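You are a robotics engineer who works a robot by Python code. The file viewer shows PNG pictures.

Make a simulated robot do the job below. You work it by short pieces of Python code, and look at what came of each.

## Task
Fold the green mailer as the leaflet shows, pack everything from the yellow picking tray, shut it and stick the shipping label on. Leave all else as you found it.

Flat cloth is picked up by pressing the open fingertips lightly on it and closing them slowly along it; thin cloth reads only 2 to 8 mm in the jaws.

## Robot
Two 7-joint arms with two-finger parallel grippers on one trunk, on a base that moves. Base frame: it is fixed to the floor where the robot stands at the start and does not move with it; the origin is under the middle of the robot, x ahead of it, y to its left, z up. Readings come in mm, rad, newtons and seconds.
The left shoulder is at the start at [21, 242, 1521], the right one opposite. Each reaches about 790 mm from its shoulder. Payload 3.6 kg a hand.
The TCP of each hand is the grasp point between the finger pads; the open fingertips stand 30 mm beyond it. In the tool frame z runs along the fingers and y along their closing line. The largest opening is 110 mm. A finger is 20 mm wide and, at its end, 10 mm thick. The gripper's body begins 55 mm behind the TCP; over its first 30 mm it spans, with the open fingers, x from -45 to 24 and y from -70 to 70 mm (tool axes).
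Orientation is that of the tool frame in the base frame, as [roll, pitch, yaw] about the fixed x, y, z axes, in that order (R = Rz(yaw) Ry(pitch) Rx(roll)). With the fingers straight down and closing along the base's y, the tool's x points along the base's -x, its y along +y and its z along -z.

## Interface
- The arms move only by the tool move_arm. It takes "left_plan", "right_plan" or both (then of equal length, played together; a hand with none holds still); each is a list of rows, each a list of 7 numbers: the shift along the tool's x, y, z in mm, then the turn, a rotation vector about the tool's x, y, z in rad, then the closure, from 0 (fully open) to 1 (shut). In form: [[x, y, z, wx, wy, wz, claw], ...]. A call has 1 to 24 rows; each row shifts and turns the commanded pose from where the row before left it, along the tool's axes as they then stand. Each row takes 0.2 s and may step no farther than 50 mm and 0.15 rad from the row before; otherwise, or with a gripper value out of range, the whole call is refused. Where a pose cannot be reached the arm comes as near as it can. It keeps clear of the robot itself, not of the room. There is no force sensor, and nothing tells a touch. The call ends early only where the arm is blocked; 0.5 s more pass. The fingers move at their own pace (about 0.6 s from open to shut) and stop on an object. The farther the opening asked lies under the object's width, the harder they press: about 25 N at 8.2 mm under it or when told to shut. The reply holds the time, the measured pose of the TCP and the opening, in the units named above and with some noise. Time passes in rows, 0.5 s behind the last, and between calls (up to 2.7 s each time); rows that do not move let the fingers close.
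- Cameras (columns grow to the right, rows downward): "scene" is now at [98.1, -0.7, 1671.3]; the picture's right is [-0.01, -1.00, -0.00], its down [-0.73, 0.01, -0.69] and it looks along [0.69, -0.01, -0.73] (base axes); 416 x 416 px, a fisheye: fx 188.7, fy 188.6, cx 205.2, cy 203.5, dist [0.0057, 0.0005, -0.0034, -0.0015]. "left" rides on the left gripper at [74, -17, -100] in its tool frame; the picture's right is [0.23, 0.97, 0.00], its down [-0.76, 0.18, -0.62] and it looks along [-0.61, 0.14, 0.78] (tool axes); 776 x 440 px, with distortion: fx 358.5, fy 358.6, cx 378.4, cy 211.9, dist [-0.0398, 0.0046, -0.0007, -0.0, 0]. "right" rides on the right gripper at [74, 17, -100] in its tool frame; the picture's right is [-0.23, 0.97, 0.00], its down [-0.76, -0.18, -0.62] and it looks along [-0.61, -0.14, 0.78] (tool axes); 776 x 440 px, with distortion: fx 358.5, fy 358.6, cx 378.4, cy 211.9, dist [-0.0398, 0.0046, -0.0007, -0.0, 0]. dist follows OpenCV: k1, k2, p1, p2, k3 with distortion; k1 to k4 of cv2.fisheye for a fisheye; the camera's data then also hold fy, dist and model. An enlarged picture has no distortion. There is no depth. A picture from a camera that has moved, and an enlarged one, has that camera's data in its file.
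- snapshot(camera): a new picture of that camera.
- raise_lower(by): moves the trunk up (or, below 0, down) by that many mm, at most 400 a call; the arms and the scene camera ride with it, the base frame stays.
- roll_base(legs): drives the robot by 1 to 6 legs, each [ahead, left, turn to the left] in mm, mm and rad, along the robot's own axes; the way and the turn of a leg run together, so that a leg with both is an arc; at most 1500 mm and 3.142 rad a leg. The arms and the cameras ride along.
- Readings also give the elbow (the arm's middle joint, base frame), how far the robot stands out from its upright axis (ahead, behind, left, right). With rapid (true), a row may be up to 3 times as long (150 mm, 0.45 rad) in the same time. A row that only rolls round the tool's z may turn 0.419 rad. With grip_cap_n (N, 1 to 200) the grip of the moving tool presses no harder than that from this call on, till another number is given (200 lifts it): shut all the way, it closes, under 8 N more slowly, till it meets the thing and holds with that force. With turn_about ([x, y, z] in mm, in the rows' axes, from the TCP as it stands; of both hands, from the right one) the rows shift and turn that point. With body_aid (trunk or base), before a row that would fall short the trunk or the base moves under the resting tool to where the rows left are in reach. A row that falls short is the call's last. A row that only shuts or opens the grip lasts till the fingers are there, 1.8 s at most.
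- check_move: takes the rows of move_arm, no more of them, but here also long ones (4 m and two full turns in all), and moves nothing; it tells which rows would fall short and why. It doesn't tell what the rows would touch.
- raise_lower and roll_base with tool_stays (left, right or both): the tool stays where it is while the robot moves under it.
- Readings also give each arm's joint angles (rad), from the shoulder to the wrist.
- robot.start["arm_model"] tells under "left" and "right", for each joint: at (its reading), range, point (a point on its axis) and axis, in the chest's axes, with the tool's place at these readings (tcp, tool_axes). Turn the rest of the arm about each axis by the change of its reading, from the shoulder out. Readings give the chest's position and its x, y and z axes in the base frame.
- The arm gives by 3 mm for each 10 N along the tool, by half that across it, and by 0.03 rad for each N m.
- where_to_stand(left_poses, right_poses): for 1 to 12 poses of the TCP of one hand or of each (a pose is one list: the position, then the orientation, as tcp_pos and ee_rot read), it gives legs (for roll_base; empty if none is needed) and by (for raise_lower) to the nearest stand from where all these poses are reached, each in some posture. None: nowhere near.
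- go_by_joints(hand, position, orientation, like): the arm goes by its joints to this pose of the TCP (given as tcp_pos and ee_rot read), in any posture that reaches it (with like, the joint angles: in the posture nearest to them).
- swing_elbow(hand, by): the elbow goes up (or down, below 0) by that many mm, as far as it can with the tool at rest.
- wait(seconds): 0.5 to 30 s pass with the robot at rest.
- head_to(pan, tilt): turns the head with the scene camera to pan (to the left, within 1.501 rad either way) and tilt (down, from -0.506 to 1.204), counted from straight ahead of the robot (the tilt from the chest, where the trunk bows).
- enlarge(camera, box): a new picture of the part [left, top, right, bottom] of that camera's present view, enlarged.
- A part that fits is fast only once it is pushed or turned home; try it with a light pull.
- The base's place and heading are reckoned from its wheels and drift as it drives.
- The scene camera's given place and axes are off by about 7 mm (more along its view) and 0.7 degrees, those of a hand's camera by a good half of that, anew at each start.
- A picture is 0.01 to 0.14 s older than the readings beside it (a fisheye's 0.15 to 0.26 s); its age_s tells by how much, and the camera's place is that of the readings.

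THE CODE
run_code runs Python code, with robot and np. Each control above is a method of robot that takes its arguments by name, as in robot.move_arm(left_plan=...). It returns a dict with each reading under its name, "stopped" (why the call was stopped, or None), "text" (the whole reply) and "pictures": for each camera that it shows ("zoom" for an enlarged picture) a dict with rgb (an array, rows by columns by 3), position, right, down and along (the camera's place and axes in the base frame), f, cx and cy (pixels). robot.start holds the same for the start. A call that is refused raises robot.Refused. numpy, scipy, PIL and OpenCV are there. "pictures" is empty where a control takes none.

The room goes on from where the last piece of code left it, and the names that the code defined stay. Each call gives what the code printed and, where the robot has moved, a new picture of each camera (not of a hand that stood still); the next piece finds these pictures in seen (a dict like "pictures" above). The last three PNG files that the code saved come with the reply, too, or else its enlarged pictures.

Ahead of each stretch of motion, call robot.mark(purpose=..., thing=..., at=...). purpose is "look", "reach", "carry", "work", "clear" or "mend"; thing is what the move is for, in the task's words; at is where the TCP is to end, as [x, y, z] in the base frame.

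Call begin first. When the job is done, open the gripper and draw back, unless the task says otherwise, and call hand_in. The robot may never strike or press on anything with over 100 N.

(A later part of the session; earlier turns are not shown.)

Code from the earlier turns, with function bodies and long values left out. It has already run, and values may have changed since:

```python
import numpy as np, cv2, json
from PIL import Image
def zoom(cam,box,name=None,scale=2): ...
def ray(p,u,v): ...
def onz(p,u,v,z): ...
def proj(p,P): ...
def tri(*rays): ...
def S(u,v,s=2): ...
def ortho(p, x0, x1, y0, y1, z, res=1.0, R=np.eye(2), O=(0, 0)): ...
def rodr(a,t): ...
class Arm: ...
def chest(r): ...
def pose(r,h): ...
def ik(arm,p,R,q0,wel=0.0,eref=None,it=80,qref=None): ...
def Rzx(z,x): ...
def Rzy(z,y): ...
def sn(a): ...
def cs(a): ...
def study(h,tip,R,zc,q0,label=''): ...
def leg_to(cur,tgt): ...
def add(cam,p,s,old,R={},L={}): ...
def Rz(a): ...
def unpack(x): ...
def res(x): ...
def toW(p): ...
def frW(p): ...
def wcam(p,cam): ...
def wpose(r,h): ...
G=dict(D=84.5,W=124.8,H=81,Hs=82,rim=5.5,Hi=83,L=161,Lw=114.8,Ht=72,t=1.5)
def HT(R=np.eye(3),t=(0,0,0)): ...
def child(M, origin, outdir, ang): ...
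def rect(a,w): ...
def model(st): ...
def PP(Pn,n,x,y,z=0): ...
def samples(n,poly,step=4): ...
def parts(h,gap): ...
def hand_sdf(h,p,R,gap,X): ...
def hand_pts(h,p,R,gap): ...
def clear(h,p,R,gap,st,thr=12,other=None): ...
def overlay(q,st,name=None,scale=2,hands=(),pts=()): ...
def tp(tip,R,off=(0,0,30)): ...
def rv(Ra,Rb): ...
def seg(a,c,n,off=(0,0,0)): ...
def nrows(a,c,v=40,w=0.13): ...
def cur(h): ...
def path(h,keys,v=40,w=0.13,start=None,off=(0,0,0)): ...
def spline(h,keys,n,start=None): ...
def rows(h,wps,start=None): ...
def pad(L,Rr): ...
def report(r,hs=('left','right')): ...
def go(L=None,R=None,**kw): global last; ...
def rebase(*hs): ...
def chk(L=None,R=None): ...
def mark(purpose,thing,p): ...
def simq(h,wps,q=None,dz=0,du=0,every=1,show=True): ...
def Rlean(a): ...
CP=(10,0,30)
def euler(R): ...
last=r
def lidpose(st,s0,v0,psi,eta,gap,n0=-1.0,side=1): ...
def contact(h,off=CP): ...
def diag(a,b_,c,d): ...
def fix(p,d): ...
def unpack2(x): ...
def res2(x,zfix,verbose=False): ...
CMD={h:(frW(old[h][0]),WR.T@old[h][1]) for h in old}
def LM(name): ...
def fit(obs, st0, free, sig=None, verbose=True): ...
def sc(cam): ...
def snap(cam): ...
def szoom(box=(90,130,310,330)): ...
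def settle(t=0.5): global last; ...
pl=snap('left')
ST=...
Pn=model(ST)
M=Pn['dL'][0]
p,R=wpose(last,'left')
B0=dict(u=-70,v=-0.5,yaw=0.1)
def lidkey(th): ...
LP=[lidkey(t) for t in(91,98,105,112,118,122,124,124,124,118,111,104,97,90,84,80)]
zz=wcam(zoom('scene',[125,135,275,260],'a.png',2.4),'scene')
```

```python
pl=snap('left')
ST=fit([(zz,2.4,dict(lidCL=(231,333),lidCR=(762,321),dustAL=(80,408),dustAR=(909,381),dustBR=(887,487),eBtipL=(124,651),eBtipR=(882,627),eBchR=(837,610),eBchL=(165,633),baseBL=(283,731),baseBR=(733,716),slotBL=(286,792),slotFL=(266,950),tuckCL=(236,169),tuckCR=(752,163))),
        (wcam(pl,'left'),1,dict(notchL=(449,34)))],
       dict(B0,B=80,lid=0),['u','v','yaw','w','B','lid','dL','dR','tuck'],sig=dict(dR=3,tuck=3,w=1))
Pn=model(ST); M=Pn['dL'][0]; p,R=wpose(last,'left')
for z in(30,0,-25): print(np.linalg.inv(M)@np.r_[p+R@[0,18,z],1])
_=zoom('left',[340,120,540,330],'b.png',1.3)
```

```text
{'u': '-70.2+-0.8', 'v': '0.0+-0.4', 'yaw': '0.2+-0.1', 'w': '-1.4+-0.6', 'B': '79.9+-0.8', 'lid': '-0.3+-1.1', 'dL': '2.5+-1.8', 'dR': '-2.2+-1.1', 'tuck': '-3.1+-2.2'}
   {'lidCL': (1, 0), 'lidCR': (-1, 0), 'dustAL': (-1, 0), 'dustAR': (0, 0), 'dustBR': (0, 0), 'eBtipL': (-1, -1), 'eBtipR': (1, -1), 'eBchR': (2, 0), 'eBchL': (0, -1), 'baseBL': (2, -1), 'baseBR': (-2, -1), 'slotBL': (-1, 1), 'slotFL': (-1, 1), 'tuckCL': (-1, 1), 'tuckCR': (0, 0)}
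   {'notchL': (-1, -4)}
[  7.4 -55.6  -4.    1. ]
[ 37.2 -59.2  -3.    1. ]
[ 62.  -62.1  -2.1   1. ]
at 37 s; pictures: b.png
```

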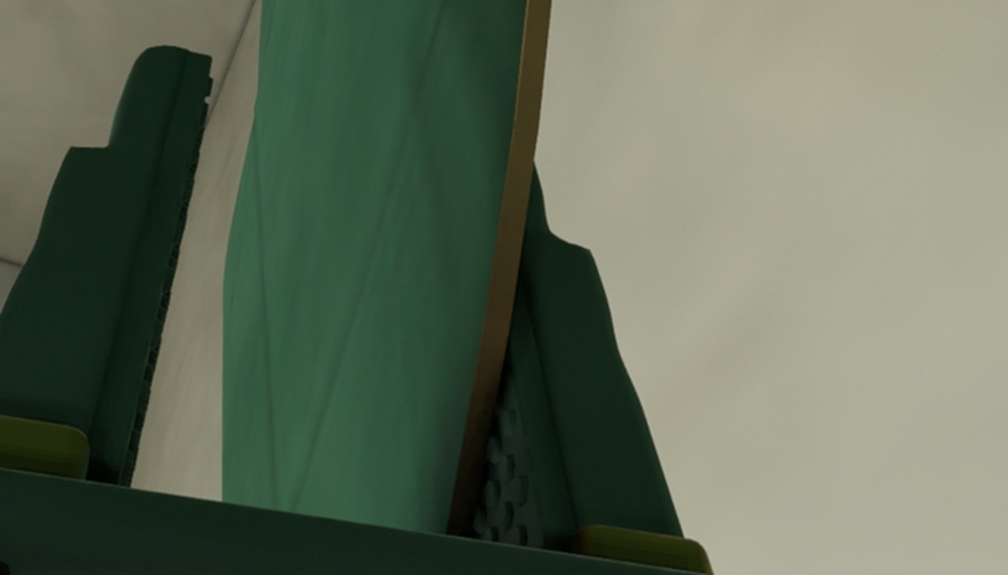

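```python
def lidkey(th,g=36.):
    psi=np.interp(th,[35,50,70,90,110,130],[15,7,-3,-11,-16,-20]); v0=np.interp(th,[70,90,130],[121,123,128])
    return lidpose(dict(B0,B=th),138,v0,psi,4,g,n0=-2.5)
LP=[lidkey(76,44),lidkey(71,52),lidkey(66,60),lidkey(62,66)]
mark('work','back wall of the green mailer',LP[-1][0])
r=go(L=LP); settle(1.0)
zz=wcam(zoom('scene',[125,135,275,260],'a.png',2.4),'scene')
```

```text
t 38.2 stopped: None | []
 left: tcp [ 50.  148.6 137.2] err [ 0.2  0.3 -1. ] rot [-2. -0.  3.] gap 65.9 q [0.721, 0.175, 0.079, 1.105, 2.321, -1.99, -0.311] elbow [-250.  297.  132.]
 right: tcp [-66.3 -67.   30.3] err [-0.2  3.   3.8] rot [ 1. -6. 13.] gap 65.6 q [0.499, 0.305, -0.983, 2.012, 0.438, -1.854, 1.571] elbow [-336. -315.  100.]
at 39 s; pictures: scene, left, a.png
```

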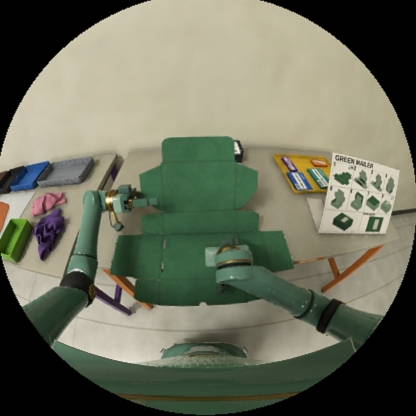

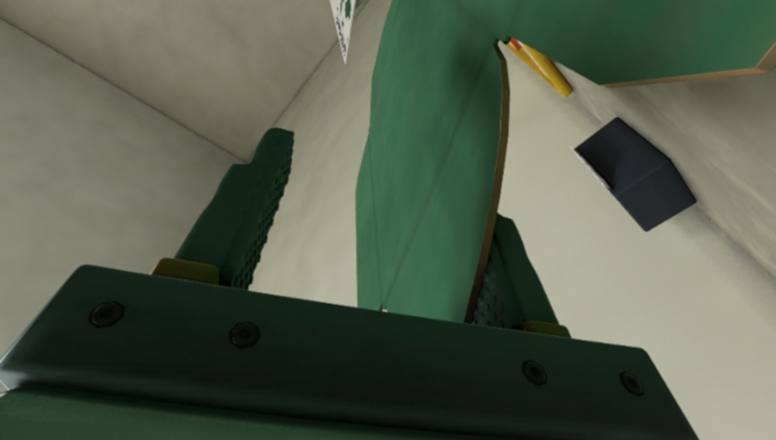

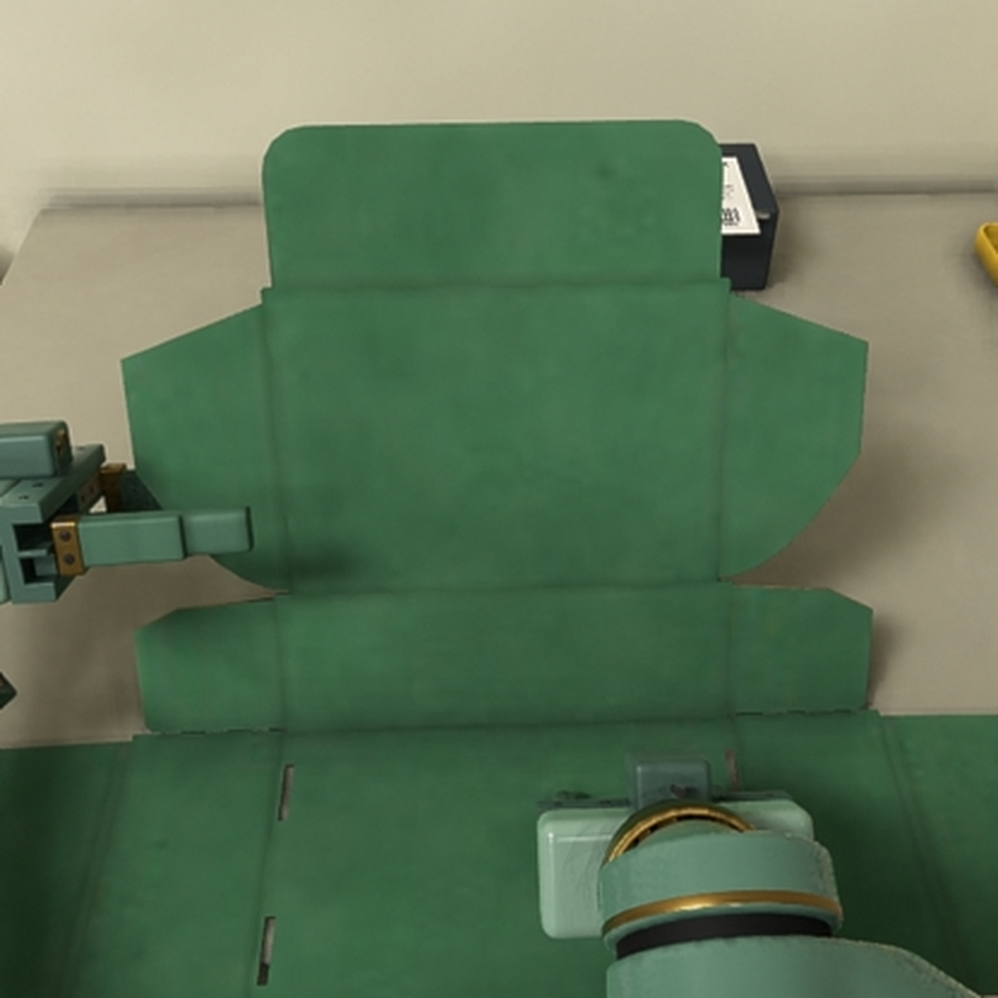

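```python
LP=[lidkey(57,74),lidkey(51,82),lidkey(45,88),lidkey(40,92)]
print(clear('left',*LP[-1],dict(B0,B=40,dL=4)))
mark('work','back wall of the green mailer',LP[-1][0])
r=go(L=LP); settle(1.0)
zz=wcam(zoom('scene',[125,135,275,260],'a.png',2.4),'scene')
```

```text
fin+/dL:3 tip+/dL:3 tip+/lid:5
t 40.5 stopped: None | []
 left: tcp [ 87.2 146.3 120.9] err [ 1.2 -0.6 -0.5] rot [1. 1. 1.] gap 92.1 q [0.777, 0.148, 0.087, 0.897, 2.292, -1.815, -0.152] elbow [-236.  288.  146.]
 right: tcp [-66.3 -67.   30.3] err [-0.2  3.   3.8] rot [ 1. -6. 13.] gap 65.6 q [0.499, 0.305, -0.983, 2.012, 0.438, -1.852, 1.571] elbow [-336. -315.  100.]
at 41 s; pictures: scene, left, a.png
```

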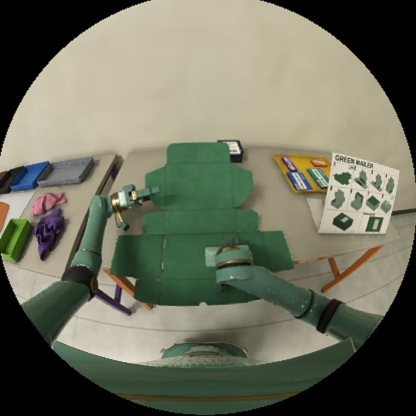

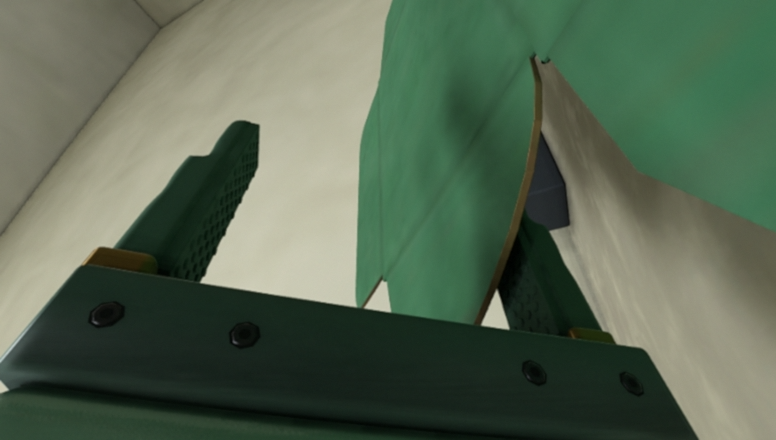

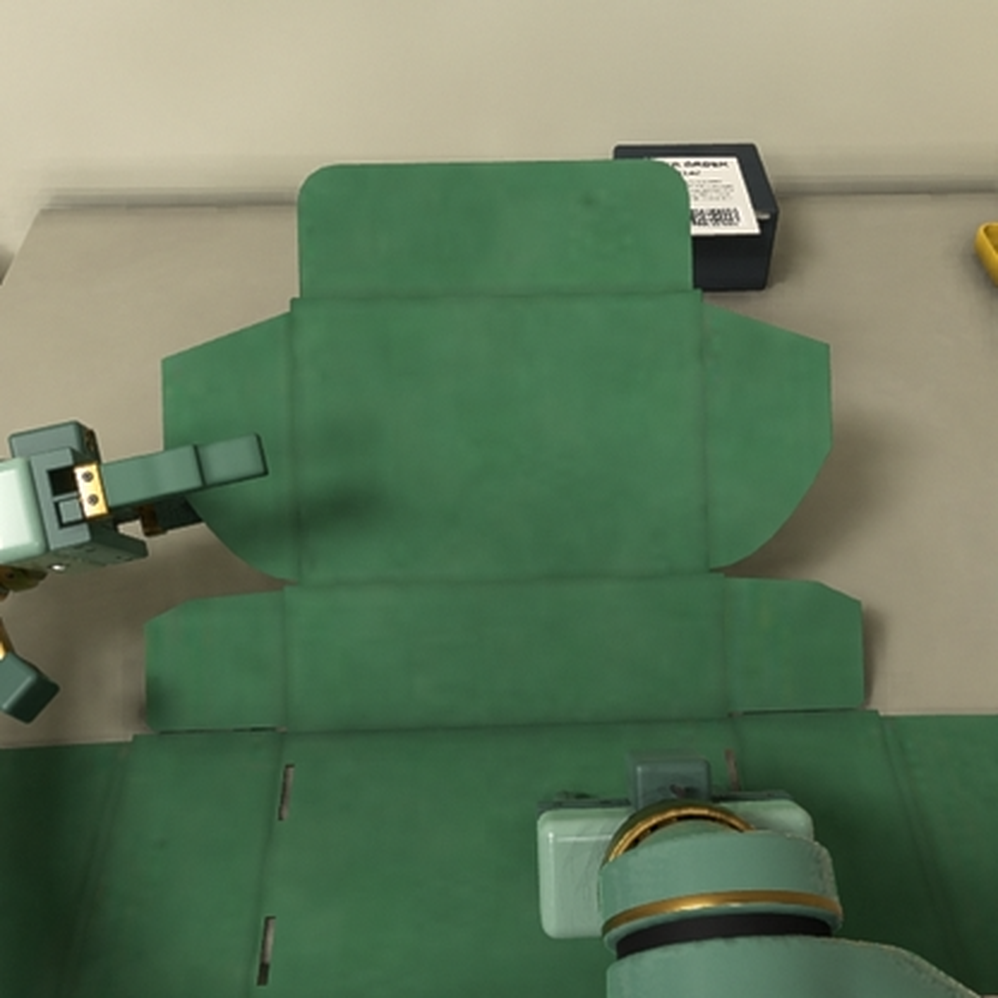

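```python
pl=snap('left')
ST=fit([(zz,2.4,dict(lidCL=(290,299),lidCR=(702,290),dustAL=(162,359),dustAR=(829,346),dustBR=(831,445),eBtipL=(145,624),eBtipR=(861,602),eBchR=(818,582),eBchL=(186,602),baseBL=(283,731),baseBR=(733,716),slotBL=(286,792),slotFL=(266,950),tuckCL=(308,173),tuckCR=(679,168))),
        (wcam(pl,'left'),1,dict(notchL=(531,57),lidCL=(382,277),eBchL=(637,173),tuckCL=(359,306)))],
       dict(B0,B=42,lid=0),['u','v','yaw','w','B','lid','dL','dR','tuck'],sig=dict(dR=3,tuck=3,w=1))
Pn=model(ST); M=Pn['dL'][0]; p,R=wpose(last,'left')
for z in(30,0,-25): print(np.linalg.inv(M)@np.r_[p+R@[0,46,z],1])
_=zoom('left',[420,160,620,340],'b.png',1.3)
```

```text
{'u': '-71.5+-0.8', 'v': '-0.7+-0.5', 'yaw': '0.2+-0.1', 'w': '-0.3+-0.9', 'B': '42.2+-1.1', 'lid': '0.7+-1.3', 'dL': '0.5+-2.5', 'dR': '-2.7+-1.6', 'tuck': '-0.4+-1.6'}
   {'lidCL': (2, 0), 'lidCR': (-1, 0), 'dustAL': (0, 1), 'dustAR': (0, 0), 'dustBR': (1, 1), 'eBtipL': (0, -2), 'eBtipR': (1, -1), 'eBchR': (0, -1), 'eBchL': (2, -2), 'baseBL': (2, -1), 'baseBR': (-1, 0), 'slotBL': (0, 1), 'slotFL': (0, 2), 'tuckCL': (1, 3), 'tuckCR': (0, 2)}
   {'notchL': (0, -1), 'lidCL': (0, 3), 'eBchL': (0, 2), 'tuckCL': (-2, 1)}
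[  6.  -58.5 -10.8   1. ]
[ 35.2 -52.3  -8.5   1. ]
[ 59.6 -47.2  -6.7   1. ]
at 41 s; pictures: b.png
```

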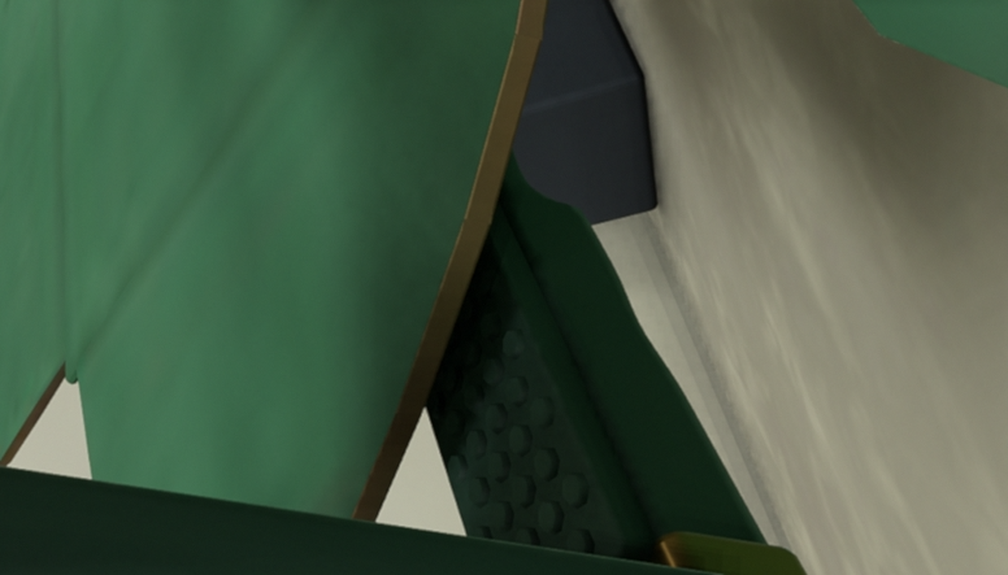

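```python
ST=dict(u=-70.5,v=-0.5,yaw=0.2,B=42)
def pushed(h,w,st,key,panel,lo,hi=185,half=1.3):
    "least angle from lo up at which the panel is clear of the hand"
    for a in np.arange(lo,hi,1.0):
        M,poly=model(dict(st,**{key:a}))[panel]; X=(samples(panel,poly)@M.T)[:,:3]
        if min(d.min() for d in hand_sdf(h,*w,X).values())>=half: return a
    return hi
def dirv(az,el): return np.array([cs(el)*cs(az),cs(el)*sn(az),-sn(el)])
def stick(az,el): return Rzx(dirv(az,el),dirv(az,el+90))
def fkey(a,r=62):
    el=np.interp(a,[-15,60,150],[38,42,58]); R=stick(-28,el)
    return (*tp([ST['u']-G['D']-r*cs(a),68,1.5+r*sn(a)],R),0.)
cc=CMD['right'][0]+CMD['right'][1]@np.array(CP)
hold2=(*tp(cc+[0,2,0],Rlean(14),CP),66.)
th=0
for a in(-20,-10,0,20,45,70,90,110,125,135,145,155):
    w=fkey(a); th=pushed('left',w,ST,'F','F',th); print(a,th,clear('left',*w,dict(ST,F=th),other=('right',*hold2)),'||',clear('right',*hold2,dict(ST,F=th)))
p,R,g=cur('left')
K1=(p-R[:,2]*75+[0,0,5],R,92.)
K2=(*tp([-120,225,75],stick(-50,28)),50.)
K3=(*tp([-262,105,30],stick(-28,38)),0.)
K4=(*tp([-256,70,-16],stick(-28,38)),0.)
Lp=seg(cur('left'),K1,3)+spline('left',[K2,K3,K4,fkey(-19)],15,start=K1)
for w in Lp: print(np.round(w[0]),clear('left',*w,ST,other=('right',*hold2)))
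Rp=seg(cur('right'),hold2,6,CP)
chk(L=Lp+[fkey(a) for a in(0,30,60,90,120,145)],R=Rp); _=simq('left',Lp+[fkey(a) for a in(0,30,60,90,120,145)],every=2); _=simq('right',Rp)
```

```text
-20 14.0 fin+/F:2 fin-/F:7 tip+/F:12 || tip+/base:-3 tip-/base:-3 tip+/TABLE:-2 tip-/TABLE:-2
-10 19.0 fin+/F:2 fin-/F:8 tip+/F:9 tip-/F:10 || tip+/base:-3 tip-/base:-3 tip+/TABLE:-2 tip-/TABLE:-2
0 25.0 fin+/F:2 tip+/F:7 fin-/F:8 tip-/F:8 || tip+/base:-3 tip-/base:-3 tip+/TABLE:-2 tip-/TABLE:-2
20 38.0 fin+/F:1 tip+/F:4 tip-/F:7 fin-/F:9 || tip+/base:-3 tip-/base:-3 tip+/TABLE:-2 tip-/TABLE:-2
45 58.0 tip+/F:1 tip-/F:5 fin+/F:7 || tip+/base:-3 tip-/base:-3 tip+/TABLE:-2 tip-/TABLE:-2
70 82.0 tip+/F:2 tip-/F:6 || tip+/base:-3 tip-/base:-3 tip+/TABLE:-2 tip-/TABLE:-2
90 100.0 tip+/F:2 tip-/F:6 || tip+/base:-3 tip-/base:-3 tip+/TABLE:-2 tip-/TABLE:-2
110 118.0 tip+/F:2 tip-/F:6 || tip+/base:-3 tip-/base:-3 tip+/TABLE:-2 tip-/TABLE:-2
125 131.0 tip+/F:2 tip-/F:5 || tip+/base:-3 tip-/base:-3 tip+/TABLE:-2 tip-/TABLE:-2
135 140.0 tip+/F:2 tip-/F:5 || tip+/base:-3 tip-/base:-3 tip+/TABLE:-2 tip-/TABLE:-2
145 149.0 tip+/F:1 tip-/F:4 || tip+/base:-3 tip-/base:-3 tip+/TABLE:-2 tip-/TABLE:-2
155 160.0 tip+/F:2 tip-/F:3 || tip+/base:-3 tip-/base:-3 tip+/TABLE:-2 tip-/TABLE:-2
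[ 81. 171. 121.] tip+/dL:2 fin+/dL:2
[ 76. 196. 121.] tip+/dL:1
[ 70. 220. 120.] 
[ 47. 228. 119.] 
[ 23. 235. 116.] 
[ -2. 239. 113.] 
[-27. 242. 109.] 
[-54. 244. 105.] 
[-81. 245. 100.] 
[-109.  245.   95.] 
[-137.  245.   89.] 
[-172.  234.   83.] 
[-214.  207.   77.] 
[-252.  171.   69.] 
[-277.  136.   58.] 
[-282.  105.   38.] 
[-277.   81.    2.] 
[-234.   79.   -0.] fin+/F:-7 tip-/F:-4 tip+/F:-3 fin-/F:-2
24 rows: left hand would fall short: row 13, 14, 15, 16, 17, 18, 19, 20, 21, 22, 23, 24 (row 13: the arm would meet the robot's body; short by 20.0 mm and 0.035 rad; another posture of the arm reaches the last pose; with body_aid the robot looks for a place from which the rows are in reach)
0 [0.77, 0.19, 0.1, 0.89, 2.34, -1.86, -0.13] elbow [-241.  304.  146.] wrist [ 41. 356. 105.] 
2 [0.76, 0.28, 0.12, 0.86, 2.45, -1.97, -0.09] elbow [-246.  331.  150.] wrist [ 30. 405. 104.] 
4 [0.51, 0.32, 0.17, 1.32, 2.29, -1.85, -0.11] elbow [-309.  347.  114.] wrist [-29. 416. 134.] 
6 [0.29, 0.33, 0.25, 1.68, 2.11, -1.78, -0.16] elbow [-371.  351.   93.] wrist [-96. 413. 157.] 
8 [0.07, 0.27, 0.34, 1.99, 1.92, -1.75, -0.25] elbow [-436.  338.   79.] wrist [-168.  397.  172.] 
10 [-0.14, 0.12, 0.43, 2.26, 1.72, -1.73, -0.43] elbow [-505.  299.   77.] wrist [-245.  374.  178.] 
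12 [-0.44, -0.19, 0.41, 2.51, 1.46, -1.67, -0.51] elbow [-594.  203.  108.] wrist [-334.  313.  173.] MISS 7 0.02
13 [-0.68, -0.4, 0.26, 2.51, 1.25, -1.52, -0.71] elbow [-640.  136.  163.] wrist [-380.  261.  146.] MISS 41 0.11
14 [-0.92, -0.4, -0.01, 2.51, 0.94, -1.16, -0.83] elbow [-683.  129.  217.] wrist [-414.  206.  142.] MISS 46 0.11
15 [-0.97, -0.4, -0.17, 2.51, 0.7, -0.94, -0.84] elbow [-690.  125.  230.] wrist [-416.  173.  150.] MISS 9 0.02
16 [-0.91, -0.4, -0.2, 2.38, 0.64, -0.81, -0.89] elbow [-681.  124.  216.] wrist [-409.  151.  119.] 
18 [-0.76, -0.4, -0.23, 2.41, 0.49, -0.98, -0.64] elbow [-653.  123.  183.] wrist [-368.  148.  139.] 
20 [-0.58, -0.4, -0.33, 2.51, 0.35, -1.37, -0.28] elbow [-614.  119.  150.] wrist [-329.  140.  194.] MISS 14 0.03
22 [-0.14, -0.4, -0.29, 2.39, 0.41, -1.9, 0.12] elbow [-499.  118.   99.] wrist [-242.  131.  230.] 
23 [-0.03, -0.4, -0.24, 2.27, 0.43, -1.97, 0.17] elbow [-469.  119.   94.] wrist [-209.  124.  222.] 
0 [0.51, 0.28, -0.93, 1.98, 0.55, -1.92, 1.55] elbow [-331. -303.   98.] wrist [-179.  -70.  178.] 
1 [0.52, 0.24, -0.87, 1.95, 0.66, -2.0, 1.54] elbow [-326. -292.   98.] wrist [-164.  -69.  188.] 
2 [0.53, 0.2, -0.82, 1.92, 0.77, -2.09, 1.53] elbow [-320. -280.   98.] wrist [-148.  -69.  196.] 
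3 [0.54, 0.15, -0.76, 1.87, 0.87, -2.18, 1.53] elbow [-315. -267.   99.] wrist [-131.  -69.  203.] 
4 [0.56, 0.11, -0.71, 1.82, 0.97, -2.28, 1.55] elbow [-308. -254.  101.] wrist [-114.  -68.  209.] 
5 [0.58, 0.06, -0.66, 1.76, 1.06, -2.38, 1.57] elbow [-302. -241.  104.] wrist [-97. -68. 213.]
at 41 s; pictures: scene
```

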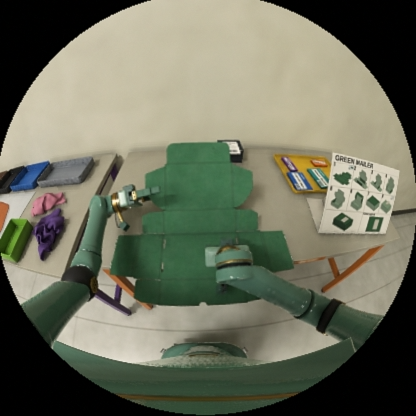

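```python
def fkey(a,r=62):
    el=np.interp(a,[-15,30,90,150],[20,22,32,52]); az=np.interp(a,[-15,30,90,150],[-48,-40,-36,-38]); R=stick(az,el)
    return (*tp([ST['u']-G['D']-r*cs(a),78,1.5+r*sn(a)],R),0.)
th=0
for a in(-24,-10,0,20,45,70,90,110,125,135,145,155):
    w=fkey(a); th=pushed('left',w,ST,'F','F',th); print(a,th,clear('left',*w,dict(ST,F=th),other=('right',*hold2)))
p,R,g=cur('left')
K1=(p-R[:,2]*75+R[:,1]*4,R,92.)
K2=(*tp([-70,240,70],stick(-58,20)),60.)
K3=(*tp([-225,160,45],stick(-50,20)),10.)
K4=(*tp([-258,118,0],stick(-48,20)),0.)
K5=(*tp([-242,103,-26],stick(-48,20)),0.)
La=seg(cur('left'),K1,3)+spline('left',[K2],5,start=K1)
Lb=spline('left',[K3,K4,K5,fkey(-24)],10,start=K2)
for w in La+Lb: print(np.round(w[0]),clear('left',*w,ST,other=('right',*hold2)))
chk(L=La,R=Rp); qq=simq('left',La,every=9); _=simq('left',Lb+[fkey(a) for a in(0,30,60,90,120,145)],q=qq,dz=90,du=-22); _=simq('right',[hold2],dz=90,du=-22)
```

```text
-24 4.0 body/eFL:-8 fin+/F:2 fin+/eFL:2 fin-/F:6 tip+/F:10 tip-/F:11
-10 14.0 body/eFL:-2 fin+/F:3 fin+/eFL:4 tip+/F:8 fin-/F:9 tip-/F:10
0 20.0 fin+/F:2 body/eFL:3 tip+/F:6 fin+/eFL:7 fin-/F:8 tip-/F:8
20 35.0 fin+/F:2 tip+/F:3 tip-/F:7 fin-/F:11
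45 58.0 tip+/F:1 tip-/F:7 fin+/F:7
70 82.0 tip+/F:2 tip-/F:8
90 100.0 tip+/F:2 tip-/F:8
110 118.0 tip+/F:2 tip-/F:8
125 131.0 tip+/F:1 tip-/F:6
135 141.0 tip+/F:2 tip-/F:5
145 152.0 tip+/F:2 tip-/F:5
155 162.0 tip+/F:2 tip-/F:4
[ 82. 171. 118.] tip+/dL:5 fin+/dL:5
[ 77. 196. 115.] tip+/dL:6
[ 73. 220. 112.] 
[ 41. 229. 106.] 
[ 10. 238.  99.] 
[-22. 246.  93.] 
[-53. 255.  87.] 
[-85. 264.  80.] 
[-121.  252.   79.] 
[-154.  238.   77.] 
[-183.  223.   72.] 
[-209.  208.   67.] 
[-232.  191.   60.] 
[-252.  173.   50.] 
[-271.  153.   28.] 
[-275.  135.    3.] tip+/F:11
[-256.  120.  -16.] fin+/F:11
[-230.   99.  -13.] body/eFL:-7 fin+/F:-3 fin+/eFL:-2 fin-/F:1 tip-/F:6 tip+/F:6
8 rows: every row is in reach
0 [0.77, 0.19, 0.1, 0.87, 2.34, -1.87, -0.14] elbow [-239.  303.  147.] wrist [ 42. 356. 103.] 
7 [0.06, 0.19, 0.44, 1.93, 1.95, -1.8, -0.6] elbow [-443.  318.   74.] wrist [-180.  415.  145.] 
0 [0.03, 0.03, 0.49, 1.73, 1.85, -1.78, -0.92] elbow [-477.  269.  157.] wrist [-220.  401.  144.] 
1 [-0.08, -0.04, 0.51, 1.83, 1.84, -1.77, -0.94] elbow [-511.  249.  159.] wrist [-256.  385.  142.] 
2 [-0.17, -0.12, 0.52, 1.91, 1.82, -1.75, -0.99] elbow [-540.  225.  166.] wrist [-289.  367.  137.] 
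3 [-0.25, -0.2, 0.53, 1.97, 1.8, -1.74, -1.05] elbow [-563.  200.  175.] wrist [-319.  349.  132.] 
4 [-0.32, -0.29, 0.53, 2.0, 1.77, -1.72, -1.12] elbow [-581.  174.  187.] wrist [-345.  329.  125.] 
5 [-0.38, -0.37, 0.53, 2.01, 1.75, -1.71, -1.21] elbow [-594.  150.  201.] wrist [-368.  309.  115.] 
6 [-0.44, -0.4, 0.49, 1.95, 1.73, -1.61, -1.36] elbow [-609.  140.  212.] wrist [-389.  287.   93.] 
7 [-0.45, -0.4, 0.44, 1.85, 1.7, -1.5, -1.49] elbow [-610.  139.  213.] wrist [-395.  267.   68.] 
8 [-0.38, -0.4, 0.43, 1.75, 1.65, -1.44, -1.54] elbow [-592.  138.  204.] wrist [-376.  253.   49.] 
9 [-0.34, -0.4, 0.36, 1.73, 1.57, -1.35, -1.52] elbow [-580.  136.  199.] wrist [-350.  232.   52.] 
10 [-0.43, -0.4, 0.28, 1.87, 1.53, -1.27, -1.46] elbow [-603.  135.  211.] wrist [-361.  224.   79.] 
11 [-0.51, -0.4, 0.18, 2.02, 1.39, -1.12, -1.35] elbow [-622.  132.  223.] wrist [-365.  209.  115.] 
12 [-0.48, -0.4, 0.1, 2.14, 1.12, -1.11, -1.08] elbow [-614.  130.  219.] wrist [-340.  199.  155.] 
13 [-0.38, -0.4, 0.05, 2.16, 0.88, -1.16, -0.82] elbow [-588.  128.  206.] wrist [-306.  188.  180.] 
14 [-0.2, -0.4, 0.03, 2.11, 0.68, -1.38, -0.55] elbow [-539.  127.  189.] wrist [-254.  176.  202.] 
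15 [-0.07, -0.4, 0.03, 2.01, 0.57, -1.52, -0.42] elbow [-501.  126.  182.] wrist [-215.  164.  206.] 
0 [0.65, 0.15, -0.86, 1.46, 0.88, -1.84, 1.37] elbow [-308. -266.  205.] wrist [-97. -68. 213.]
at 41 s; pictures: scene
```

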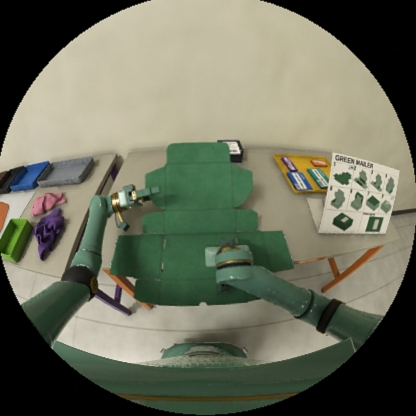

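```python
mark('reach','front wall of the green mailer',fkey(-24)[0])
r=go(L=La,R=seg(cur('right'),hold2,8,CP)); print(contact('right'))
r=robot.raise_lower(by=90,tool_stays='both'); last=r; report(r); print(frW(r['chest position']),contact('right'))
```

```text
Traceback (most recent call last):
  File "code47", line 3, in <module>
    r=go(L=La,R=seg(cur('right'),hold2,8,CP)); print(contact('right'))
  File "code18", line 50, in go
    r=robot.move_arm(**a,**kw); last=r
Refused: row 4 steps farther than a row can; nothing moved
at 41 s; pictures: scene
```

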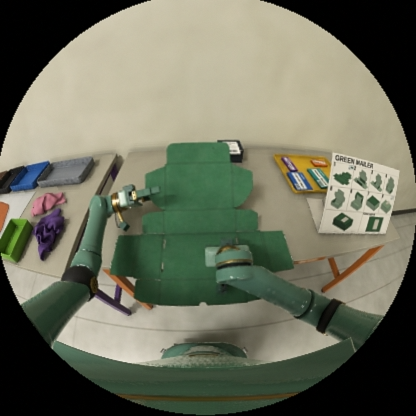

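```python
_spl=spline
def spline(h,keys,n=None,start=None,v=46,w=.142):
    n=n or 1
    while True:
        W_=_spl(h,keys,n,start); A=[start or cur(h)]+W_
        if all(np.linalg.norm(c[0]-a[0])<=v and np.linalg.norm(rv(a[1],c[1]))<=w for a,c in zip(A,A[1:])): return W_
        n+=1
La=seg(cur('left'),K1,3)+spline('left',[K2],start=K1); print(len(La))
r=go(L=La,R=seg(cur('right'),hold2,len(La),CP)); print(contact('right'))
r=robot.raise_lower(by=90,tool_stays='both'); last=r; report(r); print(frW(r['chest position']),contact('right'))
```

```text
11
t 44.2 stopped: None | []
 left: tcp [-85.4 264.8  79.7] err [-0.5  0.9 -0.6] rot [-2. -2.  3.] gap 59.7 q [0.068, 0.169, 0.464, 1.936, 1.958, -1.836, -0.59] elbow [-439.  311.   71.]
 right: tcp [-52.8 -68.3  32.3] err [-1.8 -0.3  3.3] rot [ 2. -2.  5.] gap 65.5 q [0.572, 0.044, -0.642, 1.777, 1.075, -2.417, 1.574] elbow [-300. -236.  103.]
[-55.2 -68.3   0.8]
t 46.1 stopped: None | []
 left: tcp [-84.7 265.3  80.8] err [0.3 1.4 0.5] rot [-4.  0.  3.] gap 59.7 q [0.099, 0.061, 0.511, 1.583, 1.85, -1.847, -0.908] elbow [-436.  280.  157.]
 right: tcp [-50.5 -65.7  32.7] err [0.5 2.3 3.7] rot [ 2. -5.  8.] gap 65.8 q [0.562, 0.122, -0.803, 1.47, 0.848, -1.866, 1.34] elbow [-315. -258.  200.]
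[-489.6    5.3  468.7] [-52.8 -65.6   1.2]
at 46 s; pictures: scene, right, left
```

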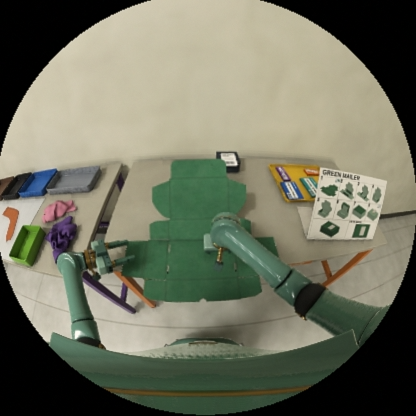

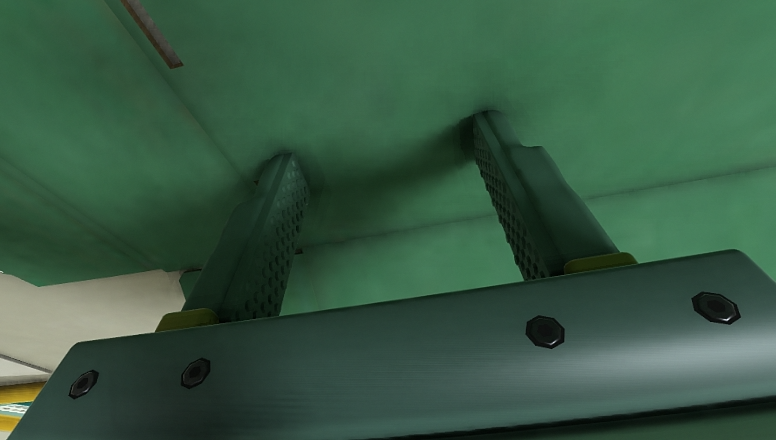

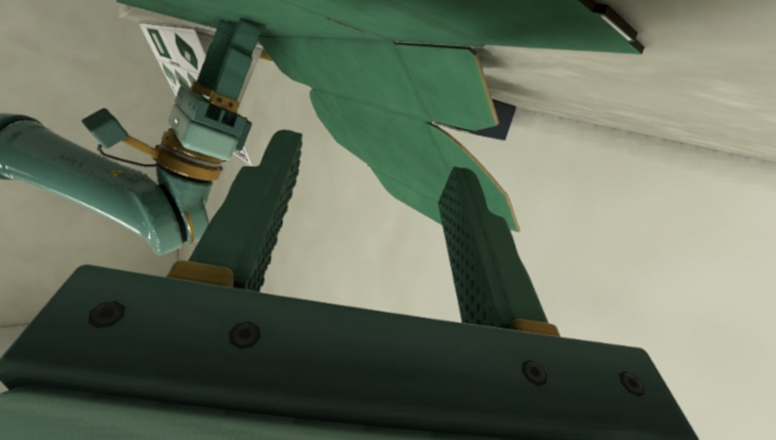

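```python
def fkey(a,r=None):
    r=r or np.interp(a,[-24,20,60],[69,64,62])
    el=np.interp(a,[-15,30,90,150],[20,22,32,52]); az=np.interp(a,[-15,30,90,150],[-36,-36,-36,-38]); R=stick(az,el)
    return (*tp([ST['u']-G['D']-r*cs(a),74,1.5+r*sn(a)],R),0.)
K3=(*tp([-222,165,48],stick(-46,20)),10.)
K4=(*tp([-258,112,2],stick(-38,20)),0.)
K5=(*tp([-243,92,-26],stick(-36,20)),0.)
Lb=spline('left',[K3,K4,K5,fkey(-24)],10)
for w in Lb: print(np.round(w[0]),clear('left',*w,ST,other=('right',*hold2)))
Lc=[fkey(a) for a in(-12,0,15,30,45,60,75,90,105,118,130,138,141)]
for a in(-12,0,15,141): w=fkey(a); th=pushed('left',w,ST,'F','F',0 if a<100 else 120); print(a,th,clear('left',*w,dict(ST,F=th)))
chk(L=Lb+Lc)
zz=szoom(); _=overlay(zz,ST,'a.png',2.3)
```

```text
[-122.  253.   79.] 
[-155.  241.   77.] 
[-185.  226.   73.] 
[-211.  210.   67.] 
[-234.  192.   61.] 
[-254.  173.   51.] 
[-273.  149.   32.] 
[-280.  127.   10.] 
[-267.  110.  -16.] 
[-241.   91.  -16.] fin+/F:4 fin-/F:8 tip+/F:8 tip-/F:9 body/eFL:11
-12 7.0 fin+/F:2 tip+/F:4 tip-/F:6 fin-/F:7
0 17.0 fin+/F:2 tip+/F:5 tip-/F:7 fin-/F:9
15 0.0 tip+/F:7 tip-/F:7
141 148.0 tip+/F:2 tip-/F:5
23 rows: every row is in reach
at 46 s; pictures: scene, a.png
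```

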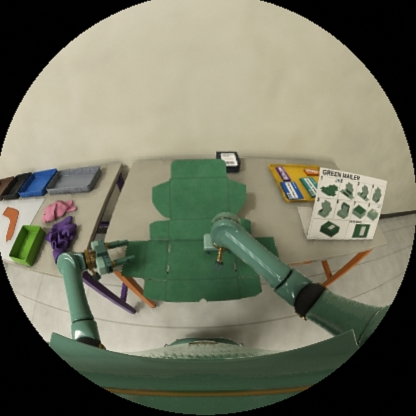

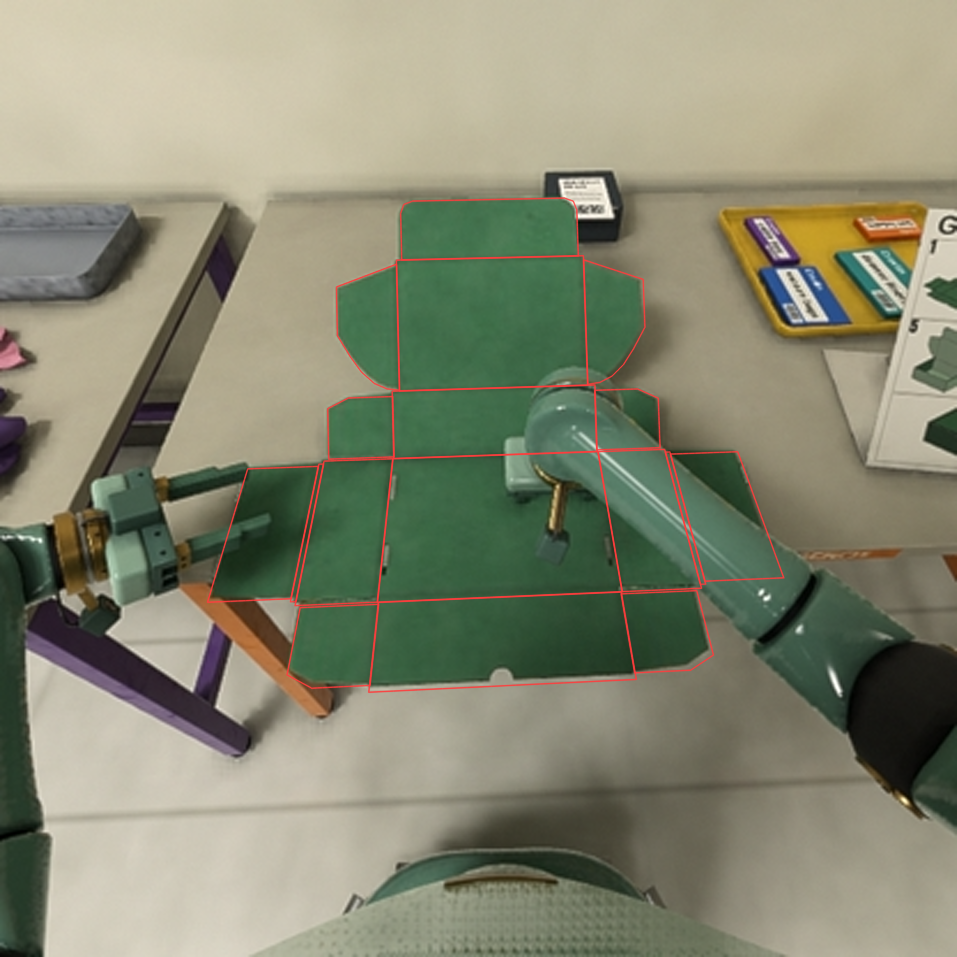

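```python
ST.update(u=-69.3)
Lb=spline('left',[K3,K4,K5,fkey(-24)],10)
Lc=[fkey(a) for a in(-12,0,15,30,45,60,75,90,105,118,130,138,141,141)]
Ld=[fkey(a) for a in(125,105,85,65,45,35)]
mark('reach','front wall of the green mailer',Lb[-1][0]); r=go(L=Lb)
mark('work','front wall of the green mailer',Lc[-1][0]); r=go(L=Lc)
zp=wcam(zoom('scene',[135,205,275,320],'b.png',2.4),'scene')
r=go(L=Ld); settle()
zz=wcam(zoom('scene',[135,205,275,320],'a.png',2.4),'scene')
```

```text
t 49.8 stopped: None | []
 left: tcp [-236.9   91.1  -16.2] err [2.5 0.5 0.1] rot [-3. -3. -1.] gap 0.0 q [-0.545, -0.098, -0.061, 1.733, 1.698, -0.609, -1.738] elbow [-625.  218.  199.]
 right: tcp [-51.  -68.   32.9] err [0.  0.  3.9] rot [-3. -6. -3.] gap 65.7 q [0.56, 0.12, -0.803, 1.463, 0.845, -1.866, 1.347] elbow [-313. -255.  202.]
t 53.5 stopped: None | []
 left: tcp [-121.6   90.3   64.8] err [-0.7  4.3  1.6] rot [-4.  1.  4.] gap 0.0 q [1.491, 0.518, -2.381, 2.021, 2.854, 0.963, -1.567] elbow [-193.  376.  404.]
 right: tcp [-51.7 -66.5  32.9] err [-0.6  1.5  3.9] rot [ -4.  -6. -10.] gap 66.0 q [0.562, 0.117, -0.805, 1.457, 0.84, -1.862, 1.351] elbow [-315. -253.  200.]
t 55.0 stopped: None | []
 left: tcp [-227.2   90.    49.9] err [ 0.5 -0.2  0.5] rot [-5. -0. 11.] gap 0.0 q [0.859, 0.703, -2.189, 2.044, 1.785, 1.368, -1.6] elbow [-296.  425.  276.]
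 right: tcp [-51.7 -66.5  32.9] err [-0.6  1.5  3.9] rot [ -4.  -6. -10.] gap 65.8 q [0.562, 0.119, -0.803, 1.459, 0.841, -1.864, 1.351] elbow [-315. -258.  200.]
at 56 s; pictures: scene, left, b.png, a.png
```

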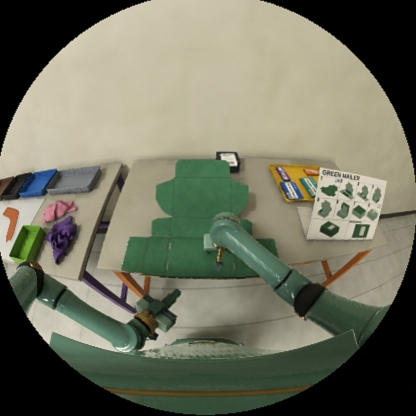

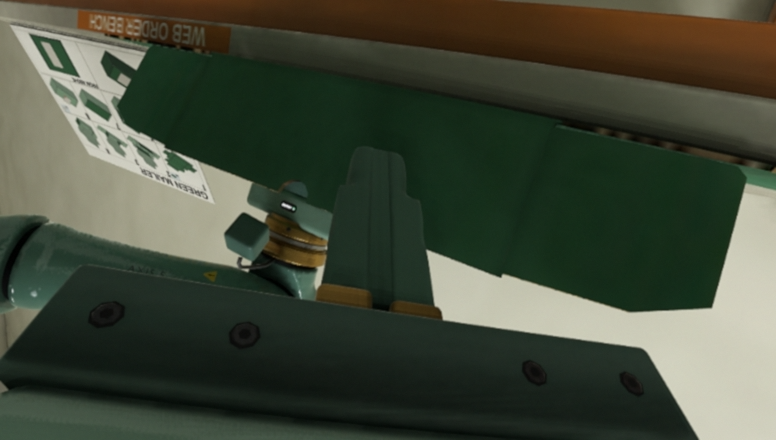

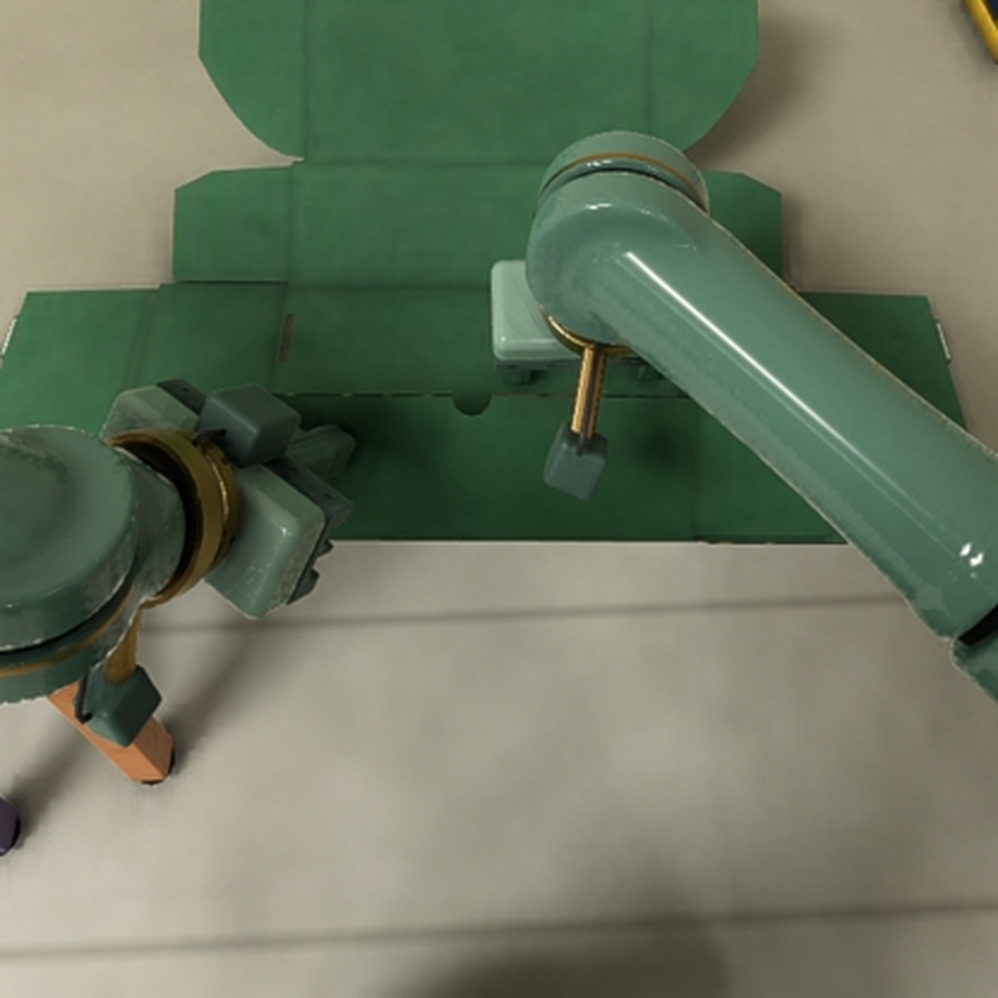

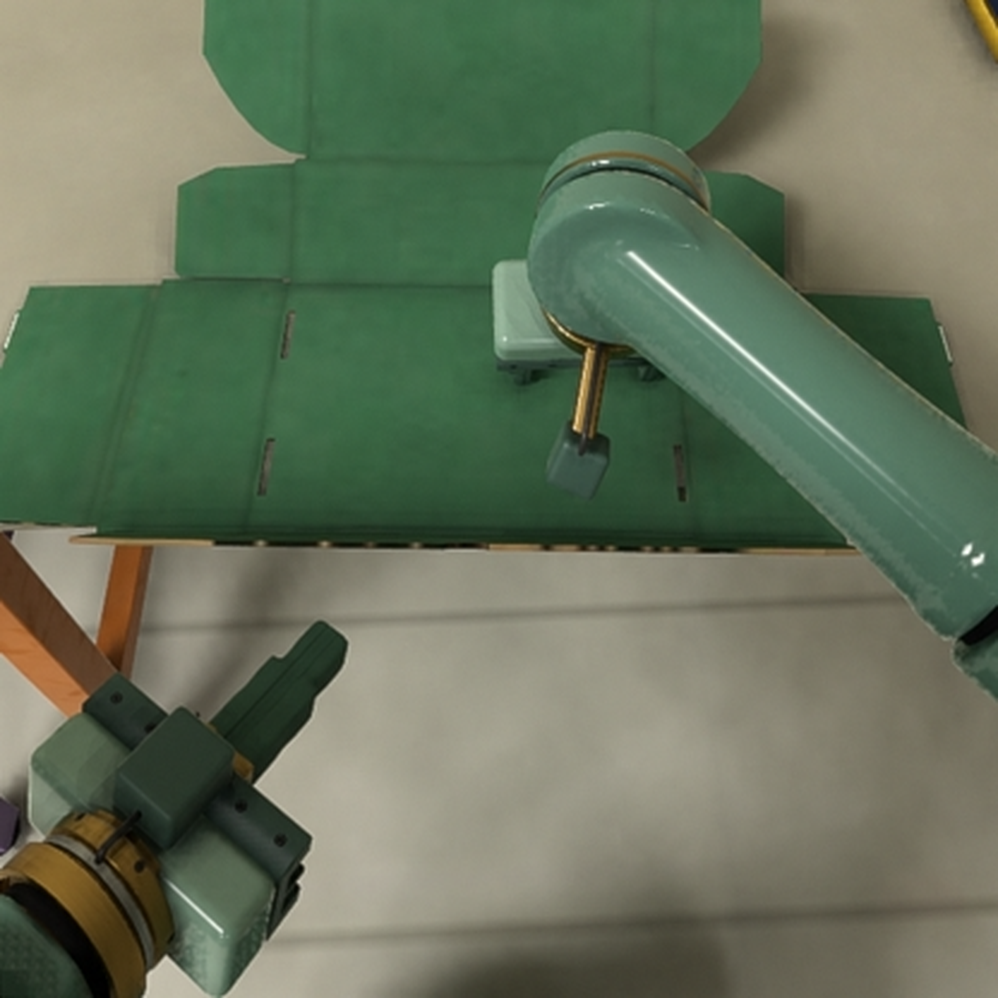

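```python
pl=snap('left')
Sp=fit([(zp,2.4,dict(baseBL=(285,283),slotBL=(286,338),innBL=(25,293),innBR=(926,296),eBtipL=(174,191),eBtipR=(780,194),thumbL=(472,415)))],dict(ST,F=148),['u','v','yaw','F','B'])
ST=fit([(zz,2.4,dict(baseBL=(287,280),slotBL=(288,334),slotFL=(266,466),slotFR=(680,473),innBL=(29,287),innBR=(930,299),eBtipL=(178,187),eBtipR=(784,194),eFtipL=(69,538),dustBL=(203,53),dustBR=(762,62))),
        (wcam(pl,'left'),1,dict(eFtipL=(712,308),eFchL=(632,312),frontCL=(501,277),eFtipR=(118,107)))],dict(ST,F=72),['u','v','yaw','F','B','eFL'],sig=dict(eFL=5))
_=overlay(wcam(pl,'left'),ST,'b.png',1.5)
```

```text
{'u': '-63.8+-0.6', 'v': '2.0+-0.5', 'yaw': '-2.4+-0.1', 'F': '138.1+-3.3', 'B': '36.1+-2.3'}
   {'baseBL': (1, 1), 'slotBL': (-1, 1), 'innBL': (-1, 0), 'innBR': (1, 0), 'eBtipL': (0, -2), 'eBtipR': (0, -3), 'thumbL': (0, 0)}
{'u': '-61.9+-0.4', 'v': '0.9+-0.3', 'yaw': '-2.9+-0.1', 'F': '68.2+-0.8', 'B': '36.9+-0.9', 'eFL': '0.8+-0.9'}
   {'baseBL': (2, 0), 'slotBL': (0, 1), 'slotFL': (0, 1), 'slotFR': (2, 0), 'innBL': (0, 0), 'innBR': (1, -1), 'eBtipL': (0, -3), 'eBtipR': (0, -3), 'eFtipL': (-1, -1), 'dustBL': (0, 1), 'dustBR': (0, -1)}
   {'eFtipL': (1, 3), 'eFchL': (0, 3), 'frontCL': (0, 2), 'eFtipR': (0, 1)}
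at 56 s; pictures: b.png
```

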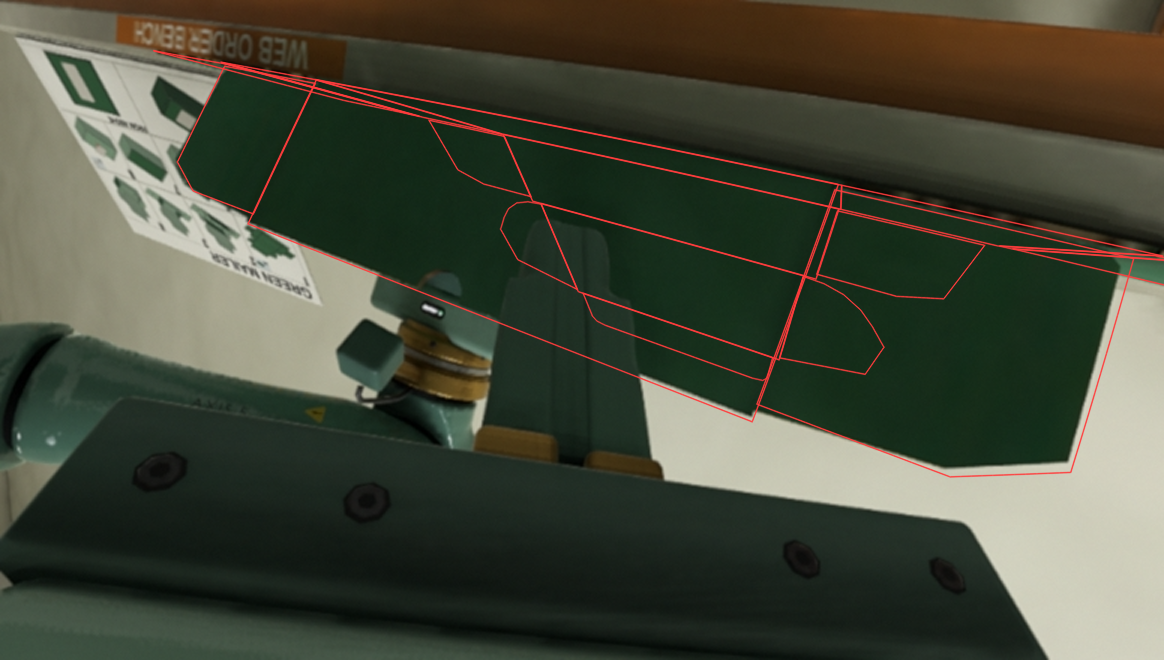

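```python
a0=pl['rgb'].copy(); z0=zz['rgb'].copy()
settle(15)
pl=snap('left'); zz=wcam(zoom('scene',[135,205,275,320]),'scene')
def blend(a,c,name,s):
    g=lambda x: cv2.cvtColor(x,cv2.COLOR_RGB2GRAY)
    im=np.stack([g(a),g(c),g(c)],-1); Image.fromarray(im).resize((int(im.shape[1]*s),int(im.shape[0]*s)),Image.LANCZOS).save(name)
blend(a0,pl['rgb'],'a.png',1.5); blend(z0,zz['rgb'],'b.png',2.4)
```

```text
at 71 s; pictures: scene, a.png, b.png
```

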